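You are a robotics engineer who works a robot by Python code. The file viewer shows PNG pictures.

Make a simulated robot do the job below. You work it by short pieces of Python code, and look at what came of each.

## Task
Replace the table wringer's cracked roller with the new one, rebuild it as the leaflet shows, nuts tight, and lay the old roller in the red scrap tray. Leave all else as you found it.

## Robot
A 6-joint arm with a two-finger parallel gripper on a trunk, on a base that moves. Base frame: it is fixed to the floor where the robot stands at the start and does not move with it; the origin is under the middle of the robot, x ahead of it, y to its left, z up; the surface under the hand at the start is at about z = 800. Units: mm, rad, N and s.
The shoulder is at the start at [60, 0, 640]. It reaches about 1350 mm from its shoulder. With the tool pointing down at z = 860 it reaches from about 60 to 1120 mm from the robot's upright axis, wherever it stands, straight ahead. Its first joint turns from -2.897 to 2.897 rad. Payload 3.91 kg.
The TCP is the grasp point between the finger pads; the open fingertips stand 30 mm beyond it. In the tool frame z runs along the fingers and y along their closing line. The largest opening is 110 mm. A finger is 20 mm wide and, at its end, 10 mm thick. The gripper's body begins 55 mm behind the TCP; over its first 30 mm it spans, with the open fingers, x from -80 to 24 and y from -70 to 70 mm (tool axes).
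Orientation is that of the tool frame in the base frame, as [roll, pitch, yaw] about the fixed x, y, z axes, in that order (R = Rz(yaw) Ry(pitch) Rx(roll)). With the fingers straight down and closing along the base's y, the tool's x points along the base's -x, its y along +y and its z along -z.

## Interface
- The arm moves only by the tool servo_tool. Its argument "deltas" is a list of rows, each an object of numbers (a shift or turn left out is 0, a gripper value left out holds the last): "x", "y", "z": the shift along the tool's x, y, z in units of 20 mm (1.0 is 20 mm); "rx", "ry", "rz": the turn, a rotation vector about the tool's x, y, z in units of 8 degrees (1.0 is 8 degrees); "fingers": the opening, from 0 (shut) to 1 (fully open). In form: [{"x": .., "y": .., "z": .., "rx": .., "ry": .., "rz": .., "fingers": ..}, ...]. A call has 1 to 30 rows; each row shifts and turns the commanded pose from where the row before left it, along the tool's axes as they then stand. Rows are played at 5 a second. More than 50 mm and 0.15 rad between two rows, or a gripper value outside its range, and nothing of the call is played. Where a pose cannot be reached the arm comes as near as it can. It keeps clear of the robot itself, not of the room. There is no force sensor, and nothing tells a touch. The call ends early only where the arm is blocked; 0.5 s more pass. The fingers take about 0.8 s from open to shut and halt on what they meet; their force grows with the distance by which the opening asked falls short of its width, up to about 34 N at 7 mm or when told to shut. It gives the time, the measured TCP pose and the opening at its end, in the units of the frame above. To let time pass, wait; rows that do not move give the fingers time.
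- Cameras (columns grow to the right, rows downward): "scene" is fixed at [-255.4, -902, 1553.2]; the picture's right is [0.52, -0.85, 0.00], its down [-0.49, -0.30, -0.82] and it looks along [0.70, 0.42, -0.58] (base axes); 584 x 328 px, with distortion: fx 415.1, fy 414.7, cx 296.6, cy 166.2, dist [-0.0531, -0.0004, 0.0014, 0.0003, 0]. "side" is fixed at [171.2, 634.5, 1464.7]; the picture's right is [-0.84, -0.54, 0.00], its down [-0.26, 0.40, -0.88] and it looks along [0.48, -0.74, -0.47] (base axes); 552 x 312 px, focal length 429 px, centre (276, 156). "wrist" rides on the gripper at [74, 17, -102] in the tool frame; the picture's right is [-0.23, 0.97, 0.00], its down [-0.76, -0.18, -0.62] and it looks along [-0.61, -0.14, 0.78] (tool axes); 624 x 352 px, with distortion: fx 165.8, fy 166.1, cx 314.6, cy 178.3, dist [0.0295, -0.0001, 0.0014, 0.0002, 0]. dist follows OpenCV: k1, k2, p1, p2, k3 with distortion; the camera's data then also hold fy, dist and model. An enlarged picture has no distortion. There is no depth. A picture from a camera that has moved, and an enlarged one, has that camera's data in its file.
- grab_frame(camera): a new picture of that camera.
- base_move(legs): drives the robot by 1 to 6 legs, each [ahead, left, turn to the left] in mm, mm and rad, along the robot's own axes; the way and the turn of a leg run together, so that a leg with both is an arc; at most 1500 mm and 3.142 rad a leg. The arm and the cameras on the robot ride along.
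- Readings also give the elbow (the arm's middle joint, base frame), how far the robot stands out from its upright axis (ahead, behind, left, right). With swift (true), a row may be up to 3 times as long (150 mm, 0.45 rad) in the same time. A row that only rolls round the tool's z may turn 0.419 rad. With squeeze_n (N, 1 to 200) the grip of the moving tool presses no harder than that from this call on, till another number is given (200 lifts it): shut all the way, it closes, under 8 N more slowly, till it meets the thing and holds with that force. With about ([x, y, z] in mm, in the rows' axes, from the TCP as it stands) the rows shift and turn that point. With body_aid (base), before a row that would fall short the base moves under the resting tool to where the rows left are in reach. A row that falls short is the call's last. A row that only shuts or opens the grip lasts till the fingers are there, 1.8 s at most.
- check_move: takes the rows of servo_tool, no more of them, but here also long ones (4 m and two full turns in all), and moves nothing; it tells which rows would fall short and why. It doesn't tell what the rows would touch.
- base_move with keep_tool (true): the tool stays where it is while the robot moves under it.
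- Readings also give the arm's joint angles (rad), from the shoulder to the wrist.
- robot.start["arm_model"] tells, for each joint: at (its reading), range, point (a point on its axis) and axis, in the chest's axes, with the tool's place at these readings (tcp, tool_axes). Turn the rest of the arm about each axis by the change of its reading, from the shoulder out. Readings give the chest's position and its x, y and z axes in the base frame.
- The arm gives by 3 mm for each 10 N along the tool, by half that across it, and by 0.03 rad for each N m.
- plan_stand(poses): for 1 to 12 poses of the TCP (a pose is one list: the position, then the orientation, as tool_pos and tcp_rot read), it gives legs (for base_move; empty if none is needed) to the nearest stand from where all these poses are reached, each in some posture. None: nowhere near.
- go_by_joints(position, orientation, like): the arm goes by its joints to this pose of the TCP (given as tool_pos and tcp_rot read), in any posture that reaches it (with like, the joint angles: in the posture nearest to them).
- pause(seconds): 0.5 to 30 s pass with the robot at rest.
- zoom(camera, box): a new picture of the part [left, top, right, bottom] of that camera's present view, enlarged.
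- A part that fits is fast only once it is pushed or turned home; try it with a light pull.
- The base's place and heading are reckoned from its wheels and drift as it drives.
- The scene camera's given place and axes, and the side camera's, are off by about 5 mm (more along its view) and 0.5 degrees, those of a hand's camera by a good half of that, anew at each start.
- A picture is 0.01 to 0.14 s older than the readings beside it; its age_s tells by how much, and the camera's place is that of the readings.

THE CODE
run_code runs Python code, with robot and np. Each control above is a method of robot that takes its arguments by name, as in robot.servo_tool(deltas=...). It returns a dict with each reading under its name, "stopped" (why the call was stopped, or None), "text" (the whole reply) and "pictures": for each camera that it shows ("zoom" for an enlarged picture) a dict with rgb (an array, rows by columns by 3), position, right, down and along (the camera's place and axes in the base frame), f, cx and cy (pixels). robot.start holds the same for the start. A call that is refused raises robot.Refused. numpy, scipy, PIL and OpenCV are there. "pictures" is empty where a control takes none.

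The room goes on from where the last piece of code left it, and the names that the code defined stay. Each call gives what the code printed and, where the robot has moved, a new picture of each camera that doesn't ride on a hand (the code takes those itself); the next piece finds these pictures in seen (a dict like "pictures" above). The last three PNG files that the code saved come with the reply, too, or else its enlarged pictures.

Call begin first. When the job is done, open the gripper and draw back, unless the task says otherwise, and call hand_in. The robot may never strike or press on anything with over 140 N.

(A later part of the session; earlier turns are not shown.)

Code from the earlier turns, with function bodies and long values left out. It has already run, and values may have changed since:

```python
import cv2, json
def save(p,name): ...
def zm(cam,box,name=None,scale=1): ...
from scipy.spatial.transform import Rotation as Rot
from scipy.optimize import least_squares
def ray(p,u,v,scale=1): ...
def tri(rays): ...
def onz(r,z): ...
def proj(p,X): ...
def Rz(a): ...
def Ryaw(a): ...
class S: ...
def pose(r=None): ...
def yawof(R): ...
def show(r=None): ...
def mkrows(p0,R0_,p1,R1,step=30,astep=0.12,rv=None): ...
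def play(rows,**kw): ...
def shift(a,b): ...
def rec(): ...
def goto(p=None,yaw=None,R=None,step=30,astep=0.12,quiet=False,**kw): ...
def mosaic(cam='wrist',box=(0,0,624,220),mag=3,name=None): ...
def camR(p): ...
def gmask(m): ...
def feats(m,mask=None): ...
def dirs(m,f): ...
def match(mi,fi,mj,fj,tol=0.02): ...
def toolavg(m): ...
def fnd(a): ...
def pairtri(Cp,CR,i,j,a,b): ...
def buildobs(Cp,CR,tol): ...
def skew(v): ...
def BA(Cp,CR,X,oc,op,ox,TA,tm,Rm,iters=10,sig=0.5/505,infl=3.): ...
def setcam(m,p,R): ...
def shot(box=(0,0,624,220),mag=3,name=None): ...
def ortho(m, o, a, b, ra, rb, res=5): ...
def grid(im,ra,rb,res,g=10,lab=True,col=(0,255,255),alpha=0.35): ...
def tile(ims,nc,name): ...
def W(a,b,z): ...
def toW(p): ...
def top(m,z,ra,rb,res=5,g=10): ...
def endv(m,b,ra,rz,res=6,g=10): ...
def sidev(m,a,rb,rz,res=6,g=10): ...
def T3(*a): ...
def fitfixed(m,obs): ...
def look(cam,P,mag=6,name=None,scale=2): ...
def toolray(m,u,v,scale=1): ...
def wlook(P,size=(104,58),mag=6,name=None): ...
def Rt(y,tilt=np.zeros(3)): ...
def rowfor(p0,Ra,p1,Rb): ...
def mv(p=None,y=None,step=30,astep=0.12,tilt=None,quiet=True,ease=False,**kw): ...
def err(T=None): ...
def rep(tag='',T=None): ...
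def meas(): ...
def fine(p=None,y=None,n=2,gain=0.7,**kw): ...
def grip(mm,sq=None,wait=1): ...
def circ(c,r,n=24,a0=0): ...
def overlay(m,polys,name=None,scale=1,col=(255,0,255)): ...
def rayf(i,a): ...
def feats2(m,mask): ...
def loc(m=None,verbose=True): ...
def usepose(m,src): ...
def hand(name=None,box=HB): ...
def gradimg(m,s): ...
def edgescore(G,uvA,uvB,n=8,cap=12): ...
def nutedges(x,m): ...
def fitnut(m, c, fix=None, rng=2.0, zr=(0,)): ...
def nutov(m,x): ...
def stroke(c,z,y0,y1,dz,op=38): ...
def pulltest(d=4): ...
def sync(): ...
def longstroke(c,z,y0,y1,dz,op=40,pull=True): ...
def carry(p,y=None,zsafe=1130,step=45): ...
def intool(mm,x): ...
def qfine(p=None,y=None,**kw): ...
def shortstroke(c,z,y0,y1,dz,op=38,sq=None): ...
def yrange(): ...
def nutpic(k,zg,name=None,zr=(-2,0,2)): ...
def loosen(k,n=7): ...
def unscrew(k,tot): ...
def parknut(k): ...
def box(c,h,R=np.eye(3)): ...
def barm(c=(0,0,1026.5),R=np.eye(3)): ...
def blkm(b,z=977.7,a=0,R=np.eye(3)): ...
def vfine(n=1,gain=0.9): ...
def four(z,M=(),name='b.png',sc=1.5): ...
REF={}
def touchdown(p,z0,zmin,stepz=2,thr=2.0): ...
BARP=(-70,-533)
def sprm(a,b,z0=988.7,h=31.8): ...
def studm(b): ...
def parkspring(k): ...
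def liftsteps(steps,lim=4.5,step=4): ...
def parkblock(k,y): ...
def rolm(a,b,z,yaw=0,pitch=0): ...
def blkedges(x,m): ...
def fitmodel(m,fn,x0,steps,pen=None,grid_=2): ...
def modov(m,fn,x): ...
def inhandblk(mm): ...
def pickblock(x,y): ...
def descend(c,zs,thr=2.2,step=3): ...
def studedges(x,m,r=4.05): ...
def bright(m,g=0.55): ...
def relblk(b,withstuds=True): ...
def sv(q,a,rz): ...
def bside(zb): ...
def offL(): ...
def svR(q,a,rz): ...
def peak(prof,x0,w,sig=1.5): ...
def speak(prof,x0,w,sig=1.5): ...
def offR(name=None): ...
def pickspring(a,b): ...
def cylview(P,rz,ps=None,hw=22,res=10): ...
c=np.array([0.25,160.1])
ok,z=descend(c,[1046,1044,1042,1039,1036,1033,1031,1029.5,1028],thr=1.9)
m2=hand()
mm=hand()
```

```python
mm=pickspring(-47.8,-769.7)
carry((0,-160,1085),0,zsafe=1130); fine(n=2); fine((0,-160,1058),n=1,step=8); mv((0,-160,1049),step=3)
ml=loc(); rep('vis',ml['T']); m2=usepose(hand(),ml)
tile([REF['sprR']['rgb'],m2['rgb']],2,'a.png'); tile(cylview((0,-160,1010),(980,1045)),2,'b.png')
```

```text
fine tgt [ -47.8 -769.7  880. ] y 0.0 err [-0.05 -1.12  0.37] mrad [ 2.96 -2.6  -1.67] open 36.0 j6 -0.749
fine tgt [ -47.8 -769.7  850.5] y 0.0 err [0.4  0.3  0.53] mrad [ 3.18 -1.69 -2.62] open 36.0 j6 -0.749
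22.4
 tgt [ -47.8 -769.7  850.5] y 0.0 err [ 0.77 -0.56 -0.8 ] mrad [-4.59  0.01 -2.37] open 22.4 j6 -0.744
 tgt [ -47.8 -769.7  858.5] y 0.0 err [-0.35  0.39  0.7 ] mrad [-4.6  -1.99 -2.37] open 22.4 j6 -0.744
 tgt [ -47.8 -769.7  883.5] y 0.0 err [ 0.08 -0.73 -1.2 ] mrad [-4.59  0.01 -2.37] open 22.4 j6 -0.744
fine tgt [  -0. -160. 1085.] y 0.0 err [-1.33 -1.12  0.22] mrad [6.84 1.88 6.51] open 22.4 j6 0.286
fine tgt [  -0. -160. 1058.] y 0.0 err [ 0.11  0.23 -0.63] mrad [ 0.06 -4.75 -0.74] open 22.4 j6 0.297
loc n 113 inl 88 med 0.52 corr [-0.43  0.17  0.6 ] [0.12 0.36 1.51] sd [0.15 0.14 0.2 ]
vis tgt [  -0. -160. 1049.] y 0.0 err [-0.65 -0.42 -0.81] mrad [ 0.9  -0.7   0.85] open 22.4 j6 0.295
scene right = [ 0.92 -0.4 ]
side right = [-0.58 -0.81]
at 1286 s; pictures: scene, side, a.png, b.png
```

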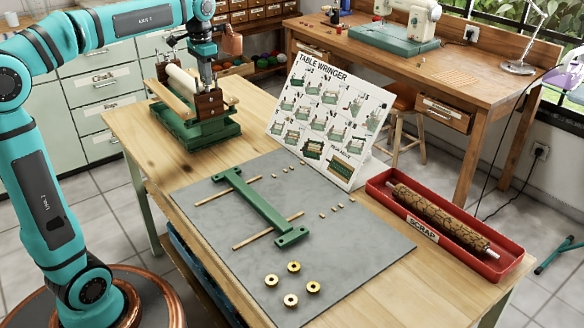

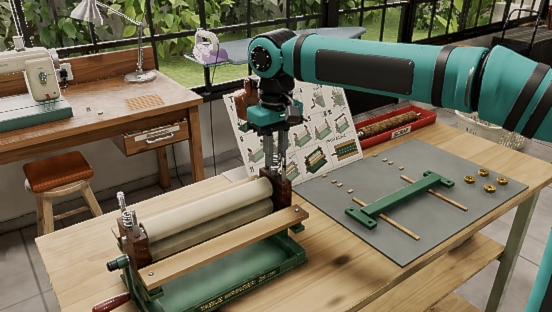

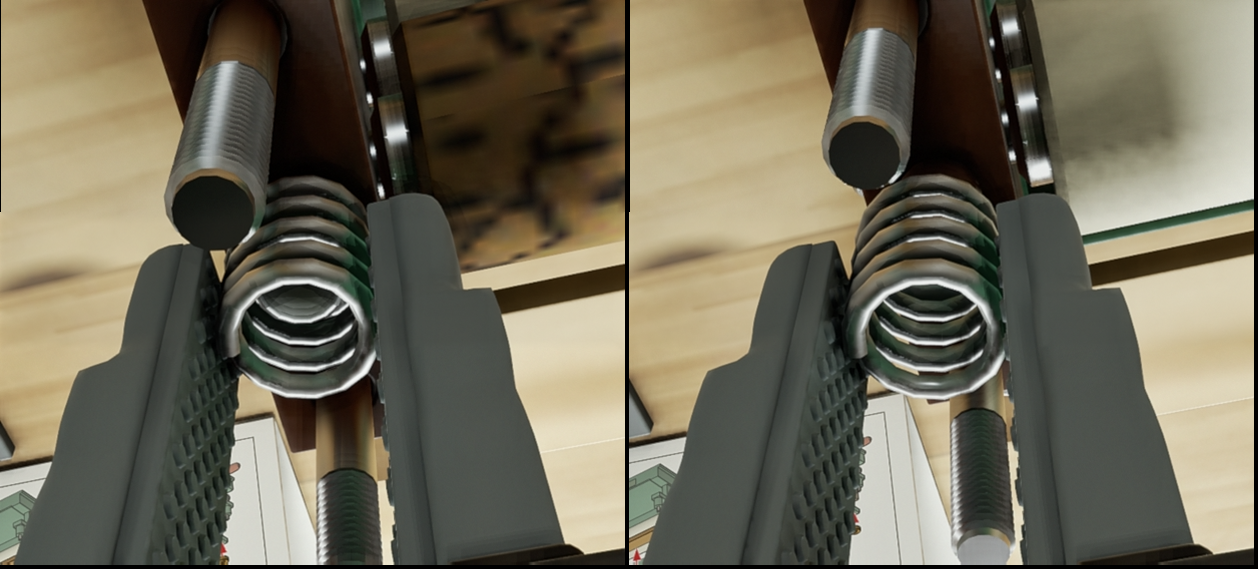

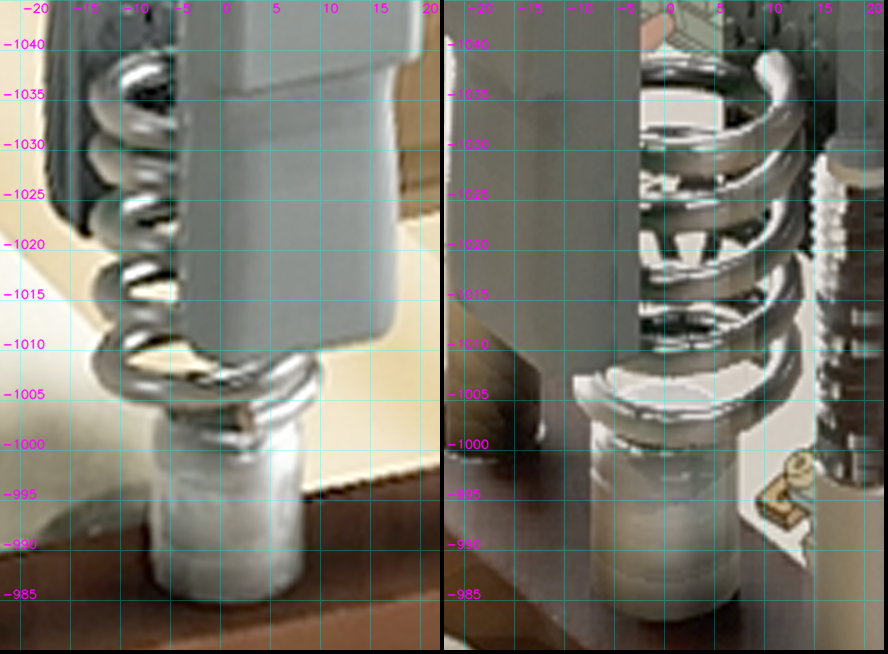

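```python
c=np.array([2.2,-159.3]); mv((0,-160,1058),step=4); mv((*c,1058),step=4); mv((*c,1049),step=3); rep('',meas()); tile(cylview((0,-160,1010),(980,1045)),2,'b.png')
```

```text
tgt [   2.2 -159.3 1049. ] y 0.0 err [-1.07 -0.62 -1.29] mrad [ 1.82 -2.08  0.98] open 22.4 j6 0.295
scene right = [ 0.92 -0.4 ]
side right = [-0.58 -0.81]
at 1289 s; pictures: scene, side, b.png
```

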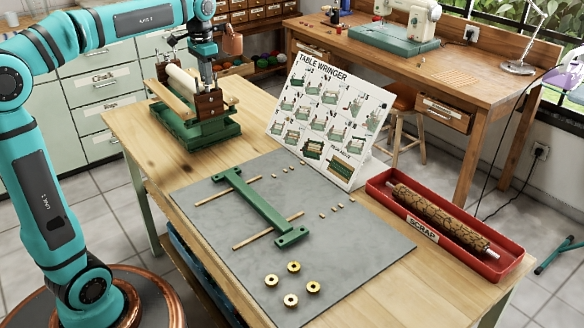

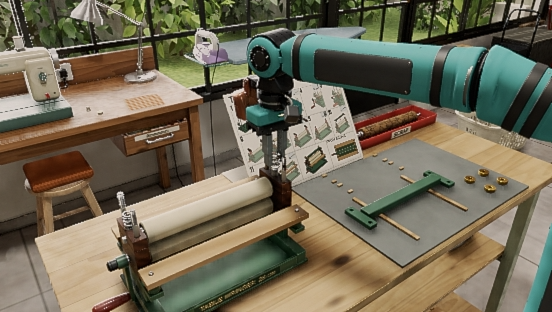

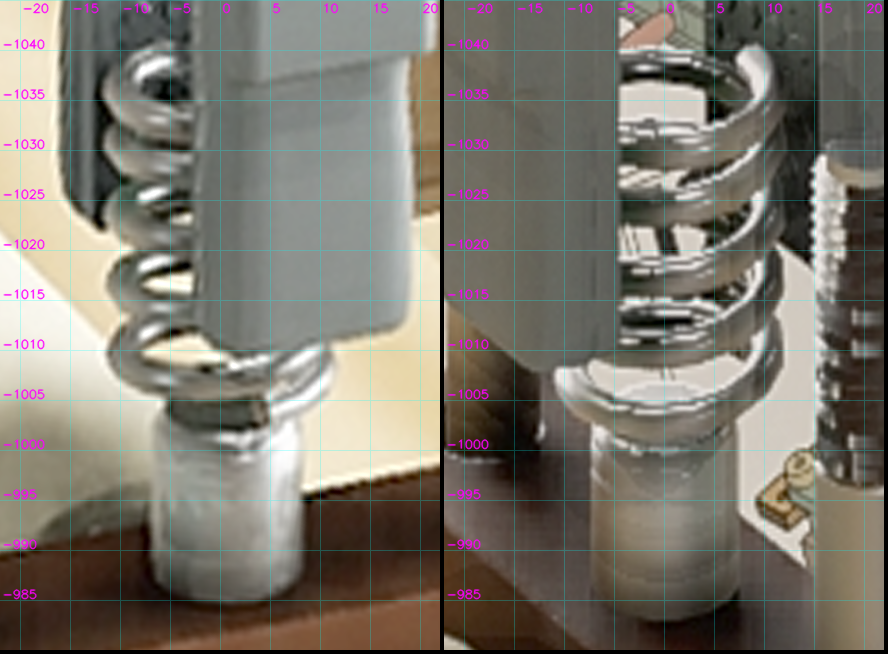

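```python
c=np.array([2.7,-159.3])
ok,z=descend(c,[1047,1045,1043,1040,1037,1034,1032,1030.5,1029,1028],thr=2.0); print(ok,z)
tile(cylview((0,-160,1010),(980,1045)),2,'b.png'); tile([REF['sprR']['rgb'],hand()['rgb']],2,'a.png')
```

```text
z 1047.0 lag 0.7 xy [-0.01 -0.09] rot [ 1.76 -1.69  1.5 ] open 22.4
  z 1045.0 lag 0.6 xy [-0.91  0.11] rot [ 1.51 -1.77  1.02] open 22.4
  z 1043.0 lag 1.1 xy [ 0.02 -0.19] rot [ 2.98 -2.64  0.28] open 22.4
  z 1040.0 lag 1.4 xy [-0.24  0.07] rot [ 1.25 -1.6   1.87] open 22.4
  z 1037.0 lag 0.7 xy [-0.65 -0.12] rot [ 0.85 -1.15  1.13] open 22.4
  z 1034.0 lag -0.2 xy [-1.49  0.24] rot [ 0.22 -1.02  2.01] open 22.4
  z 1032.0 lag -0.1 xy [-1.17 -0.01] rot [ 0.68 -1.95  1.76] open 22.4
  z 1030.5 lag 0.7 xy [-1.55 -1.48] rot [ 1.53 -1.2   0.85] open 22.4
  z 1029.0 lag 2.2 xy [-1.52 -1.38] rot [ 0.04 -1.05  0.91] open 22.4
False 1029.88860082619
scene right = [ 0.92 -0.4 ]
side right = [-0.58 -0.81]
at 1294 s; pictures: scene, side, b.png, a.png
```

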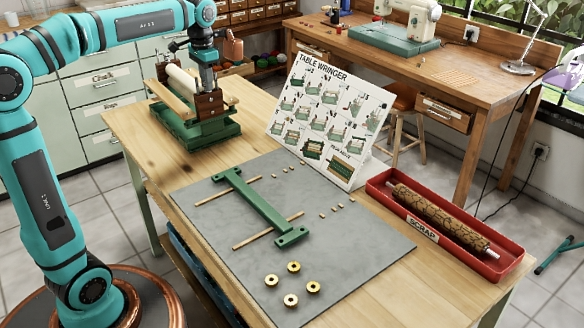

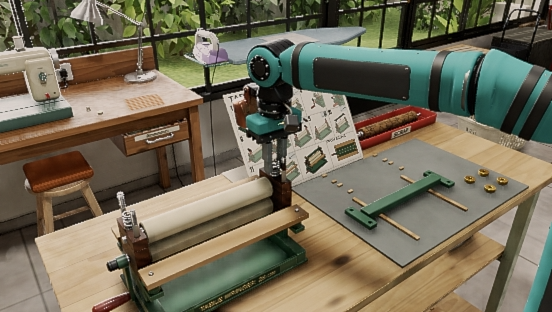

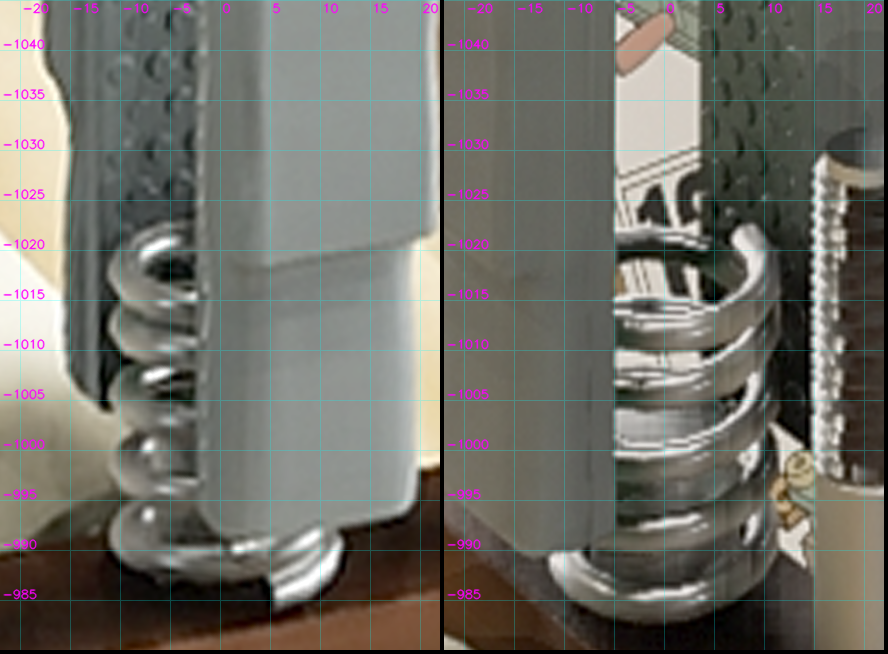

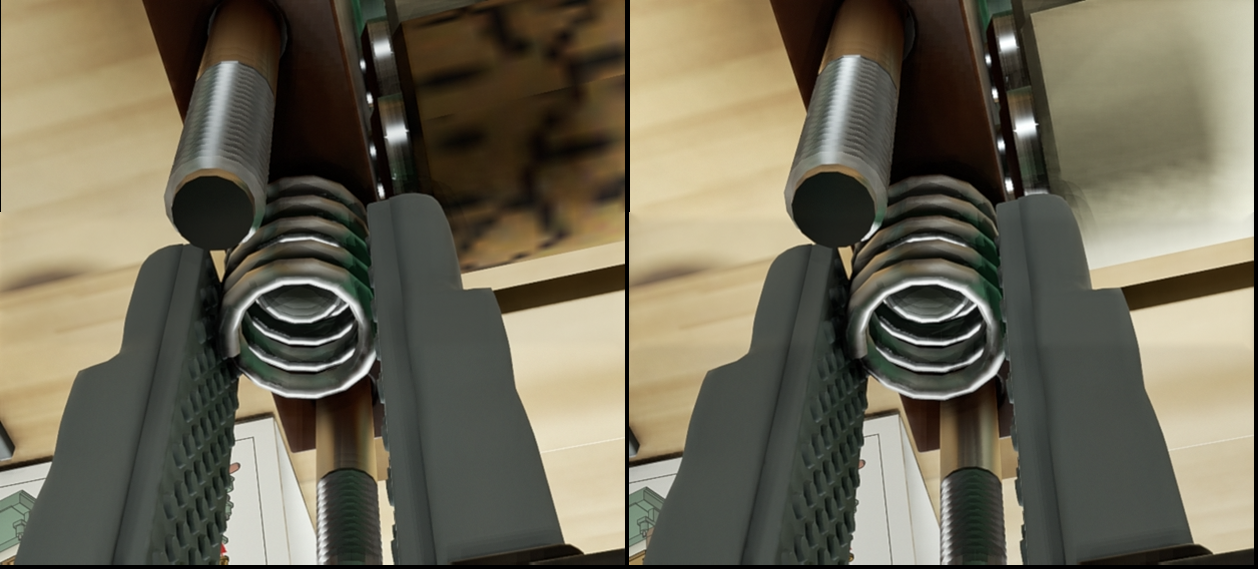

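```python
mv((*c,1030),step=2); grip(27); grip(36); sync(); mv((0,-160,1090),step=12); grip(52)
carry((-69.3,-533.2,1000),-89.55)
mv((-69.3,-533.2,960))
SV=four(1045,(),'a.png')
VIEW=[('scene',-160),('side',160),('side',-160),('scene',160)]
ims=[]
for q,(cam,b) in zip(SV,VIEW):
    for a in(-32,32):
        u,v=proj(q,W(a,b,1045.6))[0]; k=8; s=24
        Mx=np.array([[k,0,s*k-k*u],[0,k,s*k-k*v]]); im=cv2.warpAffine(q['rgb'],Mx,(2*s*k,2*s*k),flags=cv2.INTER_CUBIC)
        uv=(proj(q,circ((a,b,1045.6),4.05))-[u,v])*k+s*k; cv2.polylines(im,[np.round(uv*16).astype(np.int32)],False,(255,0,255),1,cv2.LINE_AA,4); ims.append(im)
tile(ims,4,'b.png')
```

```text
at 1307 s; pictures: scene, side, a.png, b.png
```

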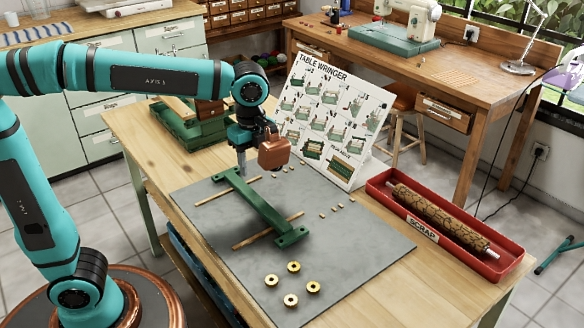

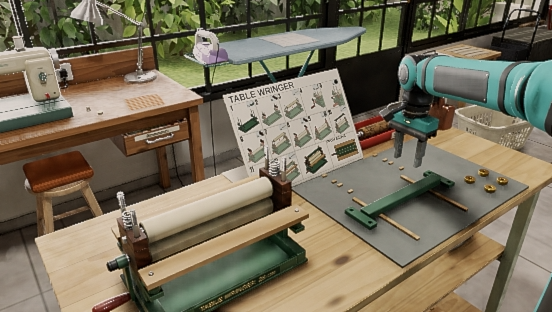

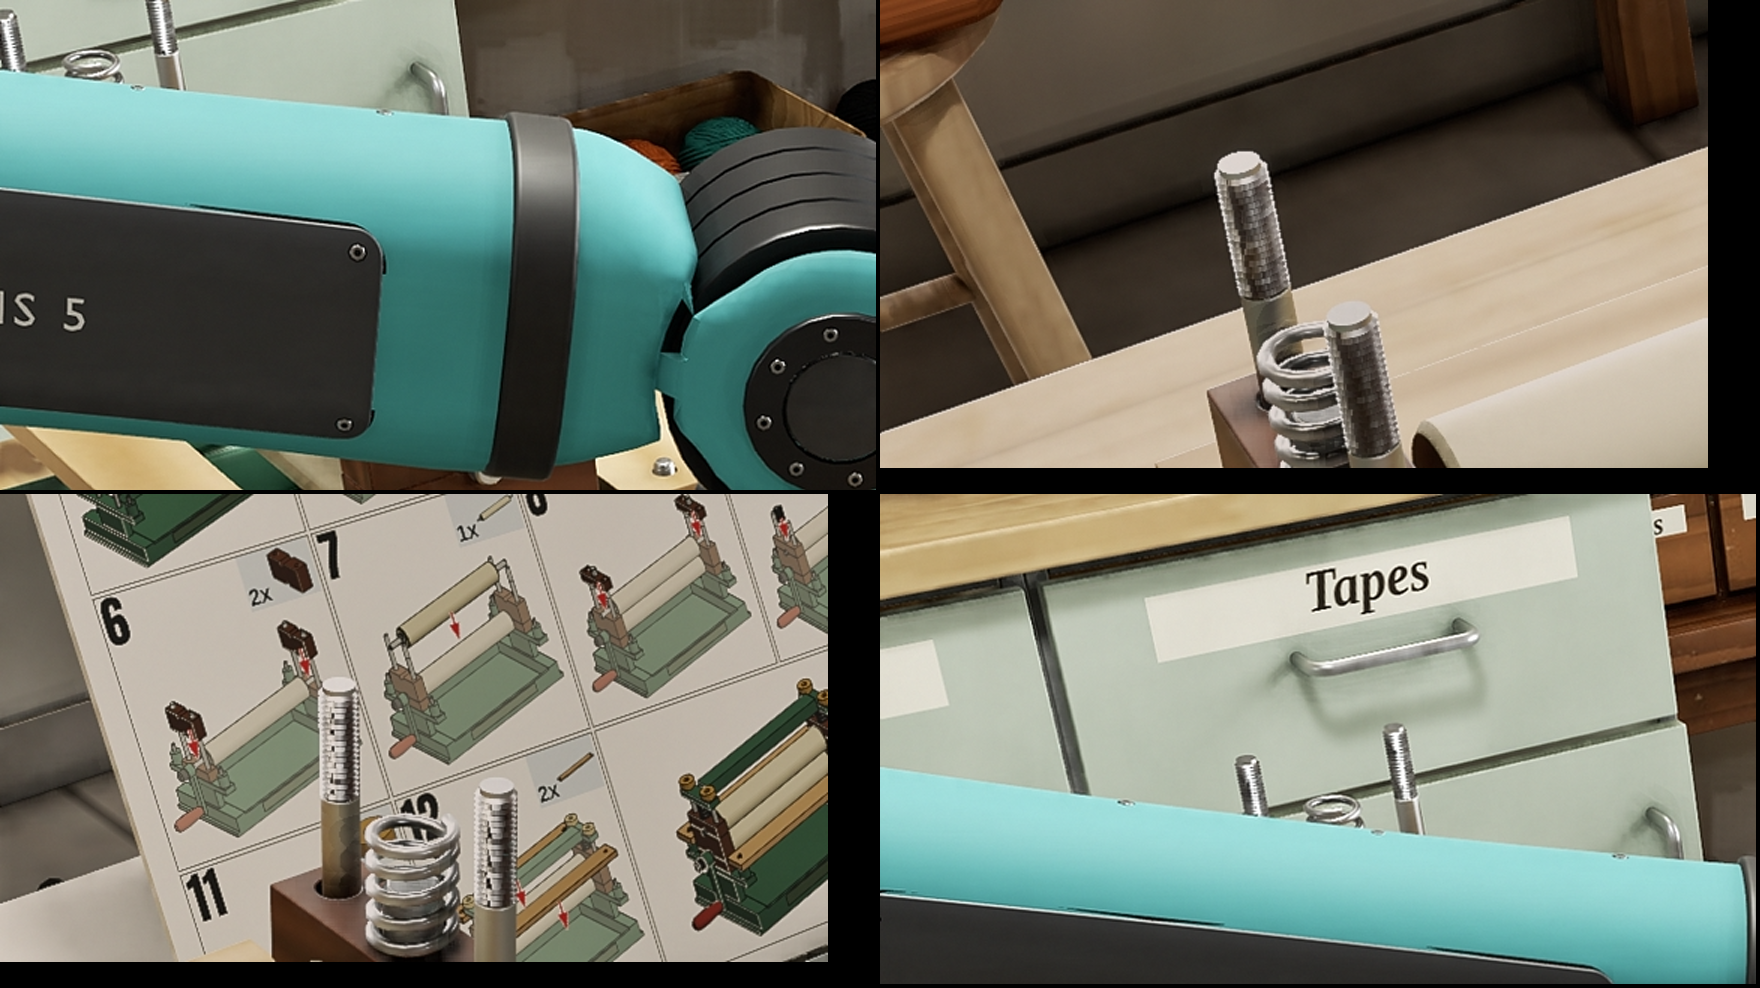

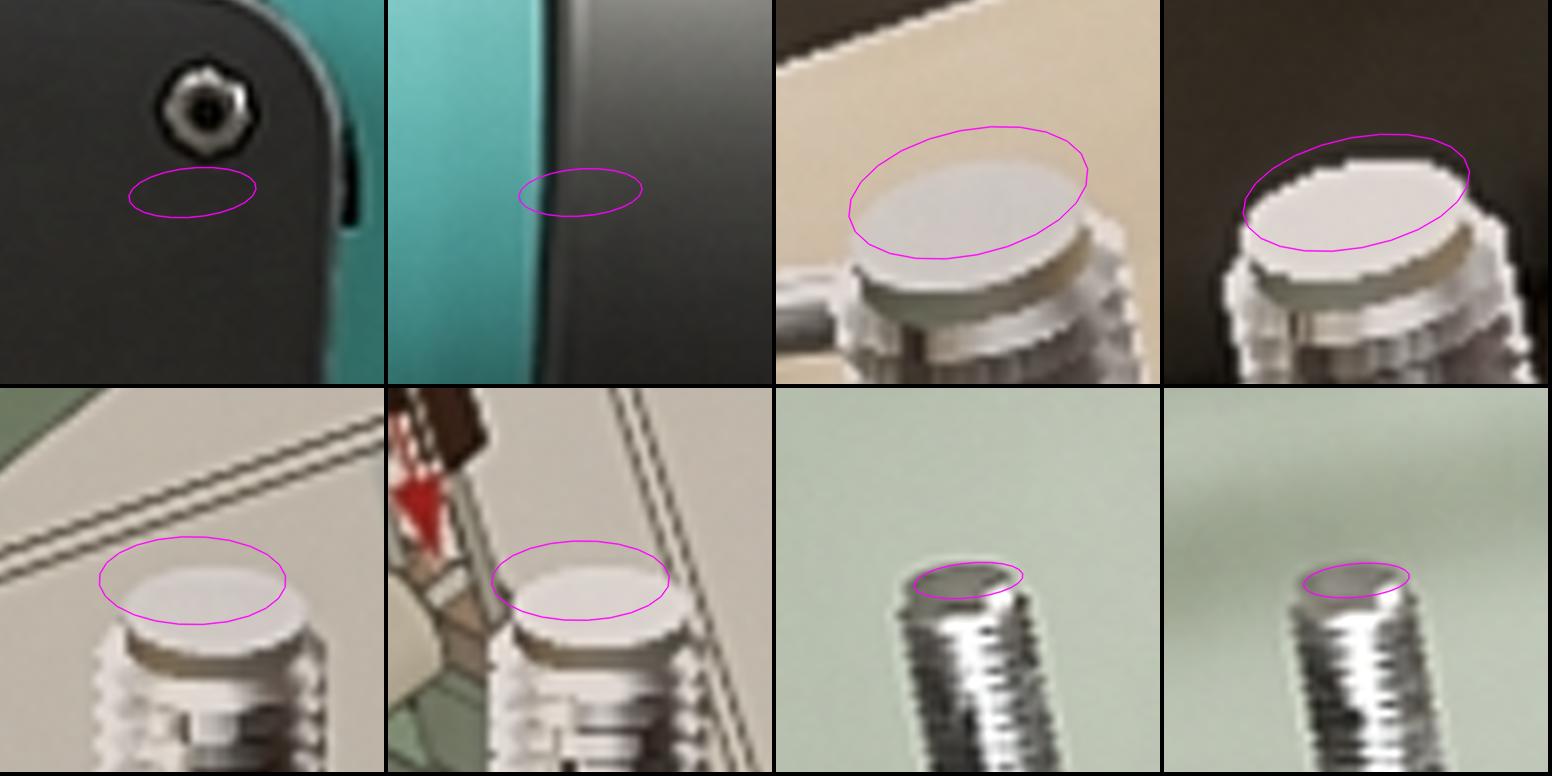

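```python
def tips(q,b,off=(0,0),z=1045.6,r=4.05,cs=None):
    ims=[]
    for a in(-32,32):
        u,v=proj(q,W(a,b,z))[0]+off; k=8; s=24
        Mx=np.array([[k,0,s*k-k*u],[0,k,s*k-k*v]]); im=cv2.warpAffine(q['rgb'],Mx,(2*s*k,2*s*k),flags=cv2.INTER_CUBIC)
        uv=(proj(q,circ((a,b,z),r))+off-[u,v])*k+s*k; cv2.polylines(im,[np.round(uv*16).astype(np.int32)],False,(255,0,255),1,cv2.LINE_AA,4); ims.append(im)
    return ims
tile(tips(REF['rol16'][0],-160)+tips(REF['blkR74'][1],-160,z=1014.3,r=5),4,'b.png')
fine((-69.3,-533.2,880),n=2,step=20); fine((-69.3,-533.2,842.6),n=1,step=8)
print(grip(0,sq=200,wait=2)); rep('',meas()); liftsteps((8,25),lim=6,step=6)
look('side',W(*BARP,850),3,'a.png');
```

```text
fine tgt [ -69.3 -533.2  880. ] y -89.5 err [ 0.34  0.13 -0.34] mrad [-1.    3.24  1.61] open 52.4 j6 1.134
fine tgt [ -69.3 -533.2  842.6] y -89.5 err [-0.1   0.54 -0.53] mrad [ 3.08 -7.82  1.2 ] open 52.4 j6 1.129
31.9
 tgt [ -69.3 -533.2  842.6] y -89.5 err [-0.24  0.38 -0.44] mrad [ 2.36 -6.59  0.76] open 31.9 j6 1.131
 tgt [ -69.3 -533.2  850.6] y -89.5 err [-0.8  -0.57 -2.3 ] mrad [ 3.05 -5.57  1.57] open 31.9 j6 1.129
 tgt [ -69.3 -533.2  875.6] y -89.5 err [ 0.73 -0.93 -0.2 ] mrad [ 3.05 -5.57  1.57] open 31.9 j6 1.127
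at 1315 s; pictures: scene, side, b.png, a.png
```

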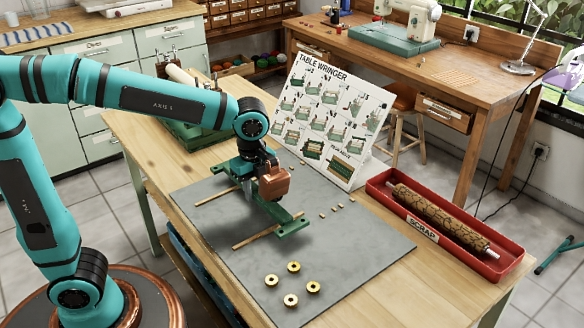

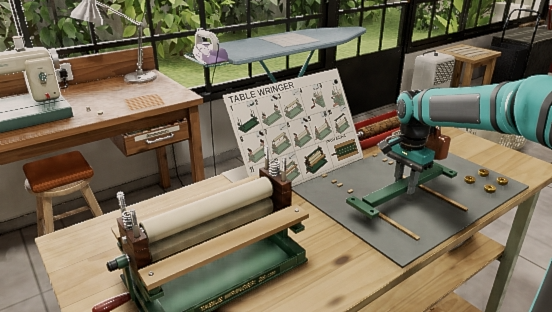

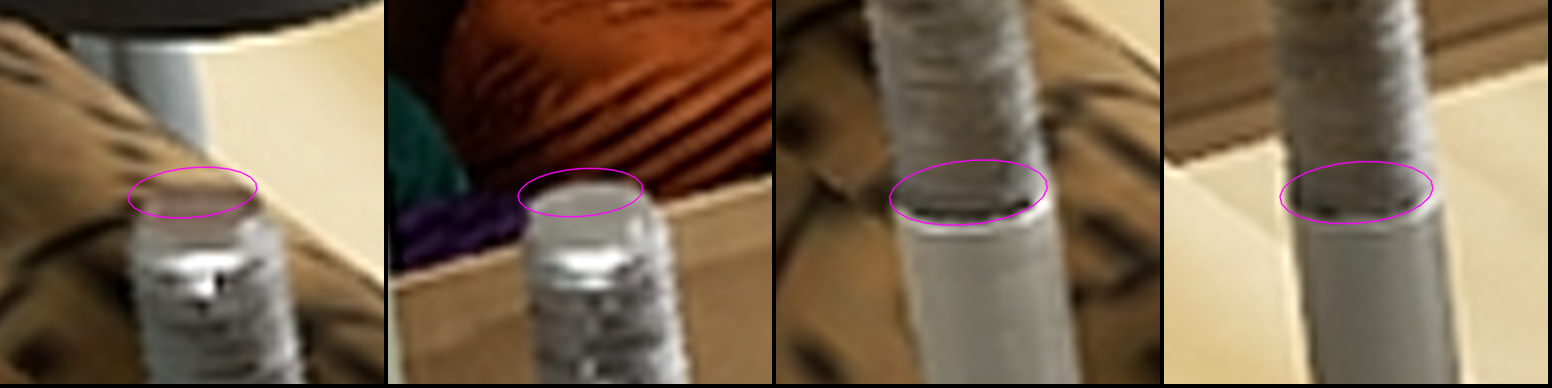

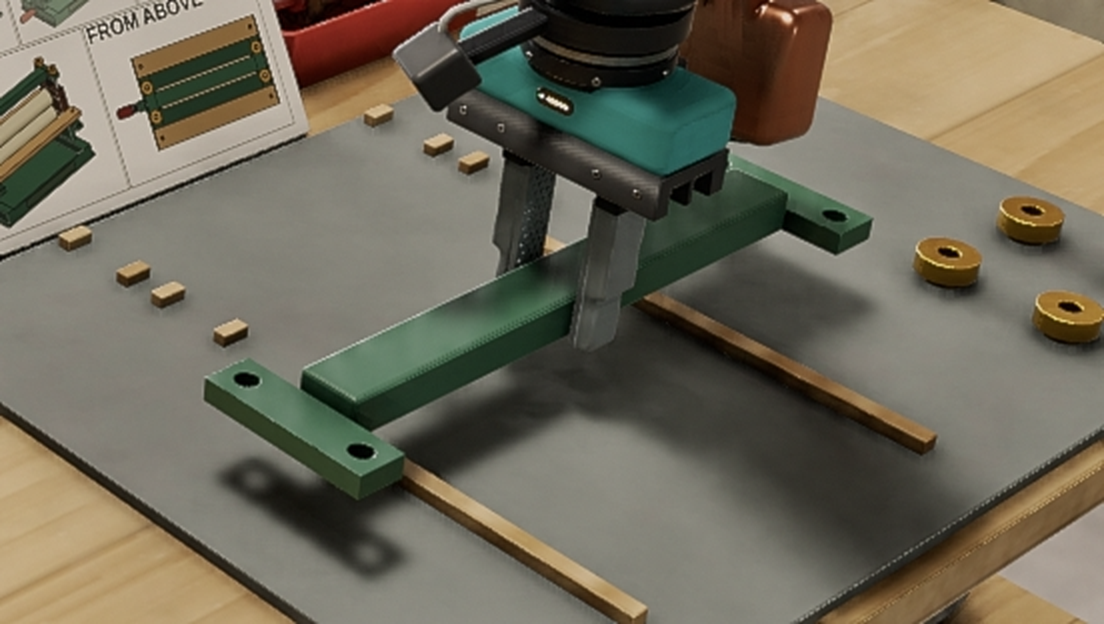

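```python
VOFF=[np.array(o) for o in ((0.65,1.6),(0.2,3.75),(2.6,3.6),(-1.06,0.45))]
def barpose(ps,zt,name=None):
    obs=[];ims=[]
    for vi,(q,(cam,b)) in enumerate(zip(ps,VIEW)):
        for a in(-32,32):
            if vi==3 and a==32: continue
            uv=proj(q,W(a,b,zt))[0]+VOFF[vi]; sc=q['f']/np.linalg.norm(W(a,b,zt)-q['position']); r=int(9*sc)
            x0,y0=int(uv[0])-r,int(uv[1])-r
            if x0<0 or y0<0: continue
            g=q['rgb'][y0:y0+2*r+1,x0:x0+2*r+1,1].astype(np.float32); k=4
            g=cv2.resize(g,None,fx=k,fy=k,interpolation=cv2.INTER_CUBIC); gs=cv2.GaussianBlur(g,(0,0),2)
            bg=np.median(gs); lo=np.percentile(gs,3); n,lab,stt,cen=cv2.connectedComponentsWithStats((gs<lo+0.5*(bg-lo)).astype(np.uint8))
            best=None
            for i in range(1,n):
                x,y,w_,h_,ar=stt[i]
                if x==0 or y==0 or x+w_>=g.shape[1] or y+h_>=g.shape[0]: continue
                if not 8.5<w_/k/sc<14.5: continue
                if best is None or ar>stt[best][4]: best=i
            im=cv2.resize(q['rgb'][y0:y0+2*r+1,x0:x0+2*r+1],None,fx=k,fy=k,interpolation=cv2.INTER_CUBIC)
            if best is not None:
                cn,_=cv2.findContours((lab==best).astype(np.uint8),cv2.RETR_EXTERNAL,cv2.CHAIN_APPROX_NONE); el=cv2.fitEllipse(cn[0]); cv2.ellipse(im,el,(255,0,255),1)
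                obs.append((vi,a,b,(np.array(el[0])+.5)/k-.5+[x0,y0]-VOFF[vi],sc))
            ims.append(im)
    def f(x):
        R=Rot.from_rotvec(x[3:]/1000).as_matrix()
        return np.concatenate([(proj(ps[vi],W(*(x[:3]+R@[a,b,0])))[0]-uv)/sc for vi,a,b,uv,sc in obs]+[x[3:]/200])
    s=least_squares(f,[0,0,zt,0,0,0],loss='soft_l1',f_scale=0.3)
    print('bar n=%d'%len(obs),'pos',s.x[:3],'rot mrad',s.x[3:],'rms %.2f'%s.fun[:-3].std(),'ends a: R %.2f L %.2f'%(s.x[0]+0.16*s.x[5],s.x[0]-0.16*s.x[5]))
    if name: tile(ims,4,name)
    return s.x
print('reference (on the studs, then just off):'); barpose(REF['bar22'],1053.5); barpose(REF['bar29'],1059)
carry((0,0,1100),-90,zsafe=1135,step=35); fine(n=2); fine((0,0,1088),n=1,step=5); mv((0,0,1077),step=3); rep('',meas())
ps=four(1040,(),'a.png'); xb=barpose(ps,1063,'b.png')
```

```text
reference (on the studs, then just off):
bar n=7 pos [  -0.6     0.08 1052.64] rot mrad [  8.28 -10.55  -0.  ] rms 0.16 ends a: R -0.60 L -0.60
bar n=7 pos [  -1.     -0.6  1059.17] rot mrad [  8.35 -11.2   -0.84] rms 0.15 ends a: R -1.14 L -0.87
fine tgt [   0.    0. 1100.] y -90.0 err [-0.43 -0.23  1.13] mrad [ 1.04  2.05 -3.66] open 31.9 j6 2.119
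fine tgt [   0.    0. 1088.] y -90.0 err [ 0.87  0.08 -0.88] mrad [ 5.95 -1.24  3.84] open 31.9 j6 2.11
 tgt [   0.    0. 1077.] y -90.0 err [-0.9   0.17  0.18] mrad [7.44 0.24 4.66] open 31.9 j6 2.11
bar n=7 pos [  -0.15    0.28 1063.68] rot mrad [5.56 1.88 5.3 ] rms 0.18 ends a: R 0.70 L -1.00
at 1329 s; pictures: scene, side, a.png, b.png
```

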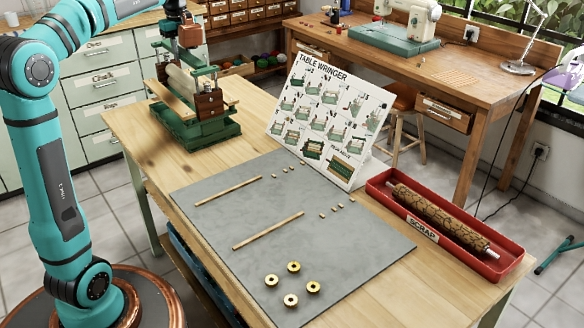

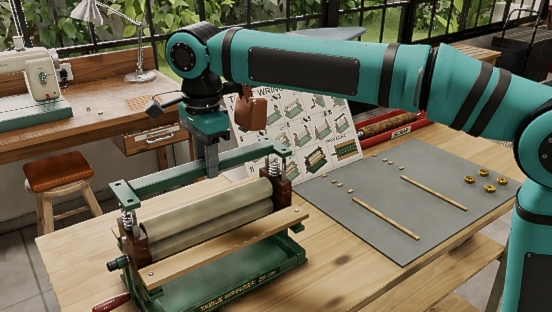

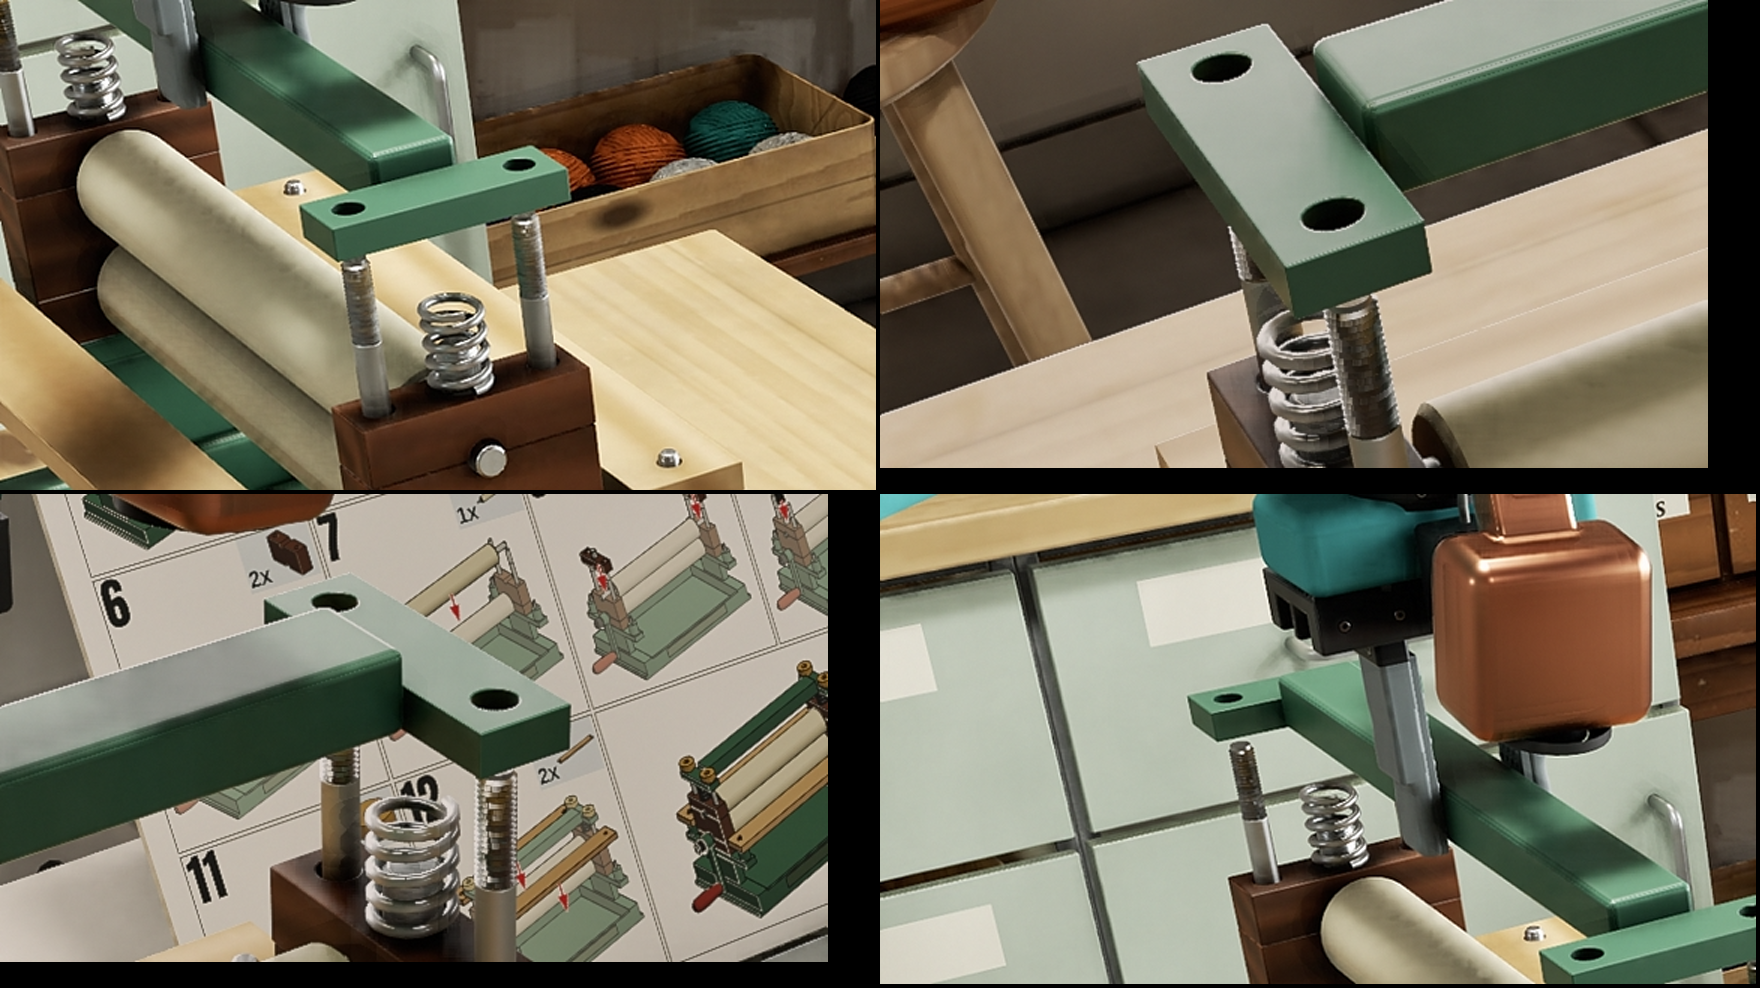

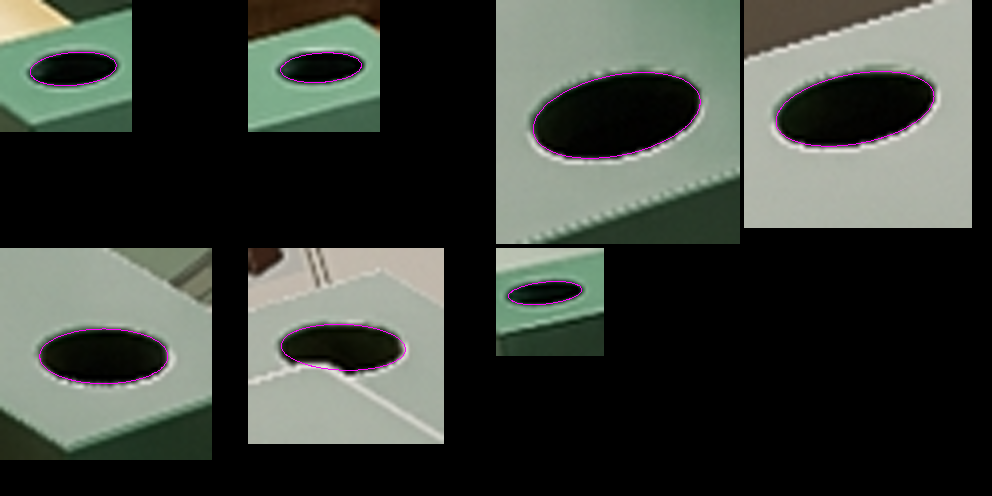

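```python
c=np.array([0.1,-0.2]); yb=-90.0
for k in range(4):
    yb-=np.degrees(xb[5]/1000)*0.4; c=c-0.6*xb[:2]
    mv((*c,1084),yb,step=3); mv((*c,1075),step=3); ps=four(1040,(),'a.png'); xb=barpose(ps,1061.7)
    if abs(xb[0])+0.16*abs(xb[5])<0.75 and abs(xb[1])<0.5: break
print(c,yb)
```

```text
bar n=7 pos [   0.68   -0.05 1061.33] rot mrad [5.81 1.77 5.52] rms 0.17 ends a: R 1.56 L -0.20
bar n=7 pos [   0.53    0.05 1061.09] rot mrad [ 4.85  2.46 -3.07] rms 0.17 ends a: R 0.04 L 1.02
bar n=7 pos [  -0.43    0.83 1061.9 ] rot mrad [ 4.57  2.39 -2.95] rms 0.18 ends a: R -0.91 L 0.04
bar n=7 pos [  -0.16    0.94 1062.84] rot mrad [ 4.5   2.33 -3.06] rms 0.17 ends a: R -0.65 L 0.33
[-0.27 -0.86] -90.10983582143204
at 1338 s; pictures: scene, side, a.png
```

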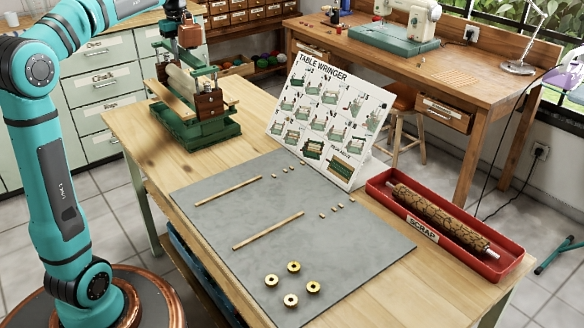

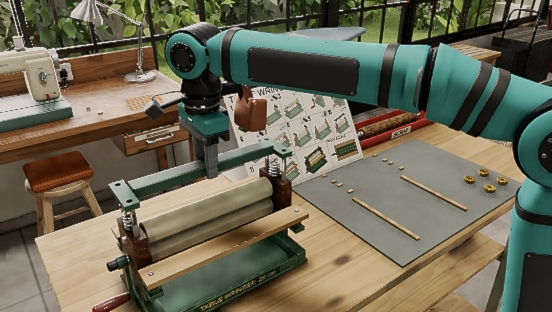

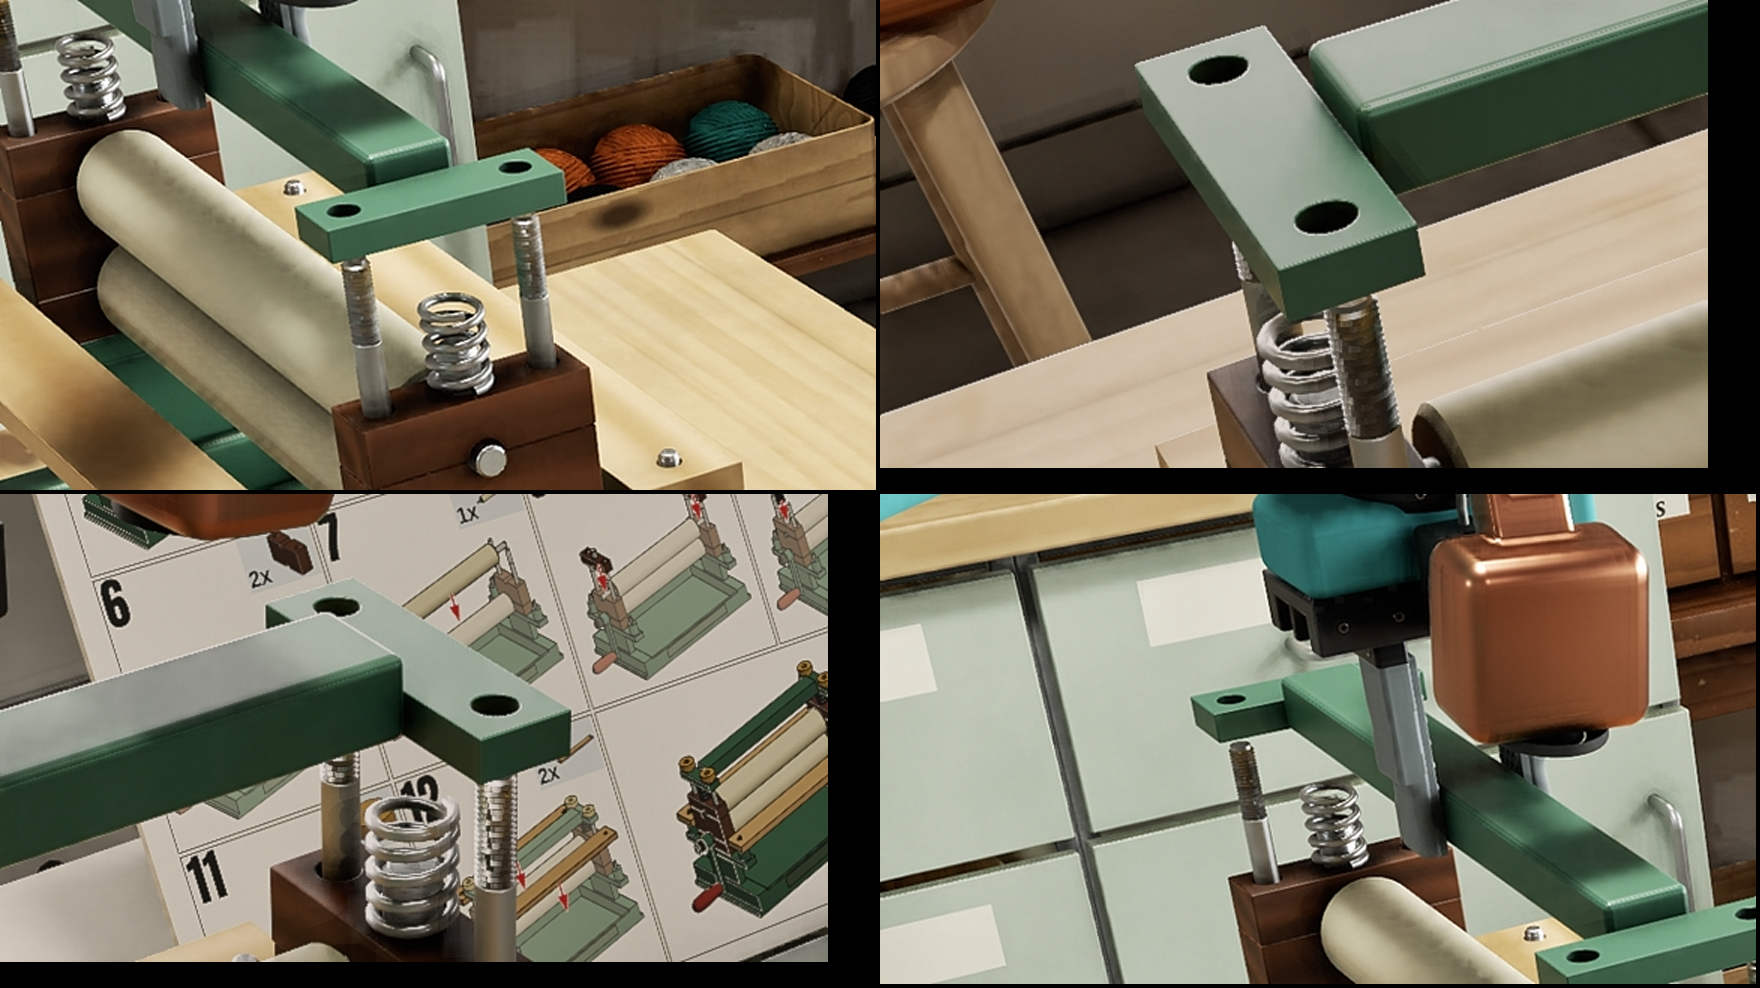

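```python
def worst(x): return max(np.hypot(x[0]+s*0.16*x[5],x[1]) for s in(-1,1))
for k in range(5):
    c=c-0.55*xb[:2]*[0.6,1]
    mv((*c,1082),step=3); mv((*c,1073.5),step=3); ps=four(1040,(),'a.png'); xb=barpose(ps,1060.5); print(worst(xb))
    if worst(xb)<0.8: break
if worst(xb)<0.95:
    ok,z=descend(c,[1071,1069,1067,1064,1060],thr=2.3); print(ok,z)
    ps=four(1030,(),'a.png')
```

```text
bar n=7 pos [   0.22   -0.38 1060.89] rot mrad [ 4.71  2.71 -3.03] rms 0.17 ends a: R -0.27 L 0.70
0.8004294939137427
bar n=7 pos [   0.42   -0.26 1060.62] rot mrad [ 4.77  2.57 -2.94] rms 0.17 ends a: R -0.06 L 0.89
0.9231490792714749
bar n=7 pos [   0.36   -0.47 1061.08] rot mrad [ 4.88  2.42 -2.81] rms 0.17 ends a: R -0.09 L 0.81
0.9375438739594368
bar n=7 pos [   0.6     0.34 1060.75] rot mrad [ 4.86  2.14 -2.99] rms 0.17 ends a: R 0.12 L 1.08
1.133147183237949
bar n=7 pos [  -0.81    0.09 1060.75] rot mrad [ 4.71  2.49 -3.09] rms 0.18 ends a: R -1.31 L -0.32
1.308407457531563
at 1348 s; pictures: scene, side, a.png
```

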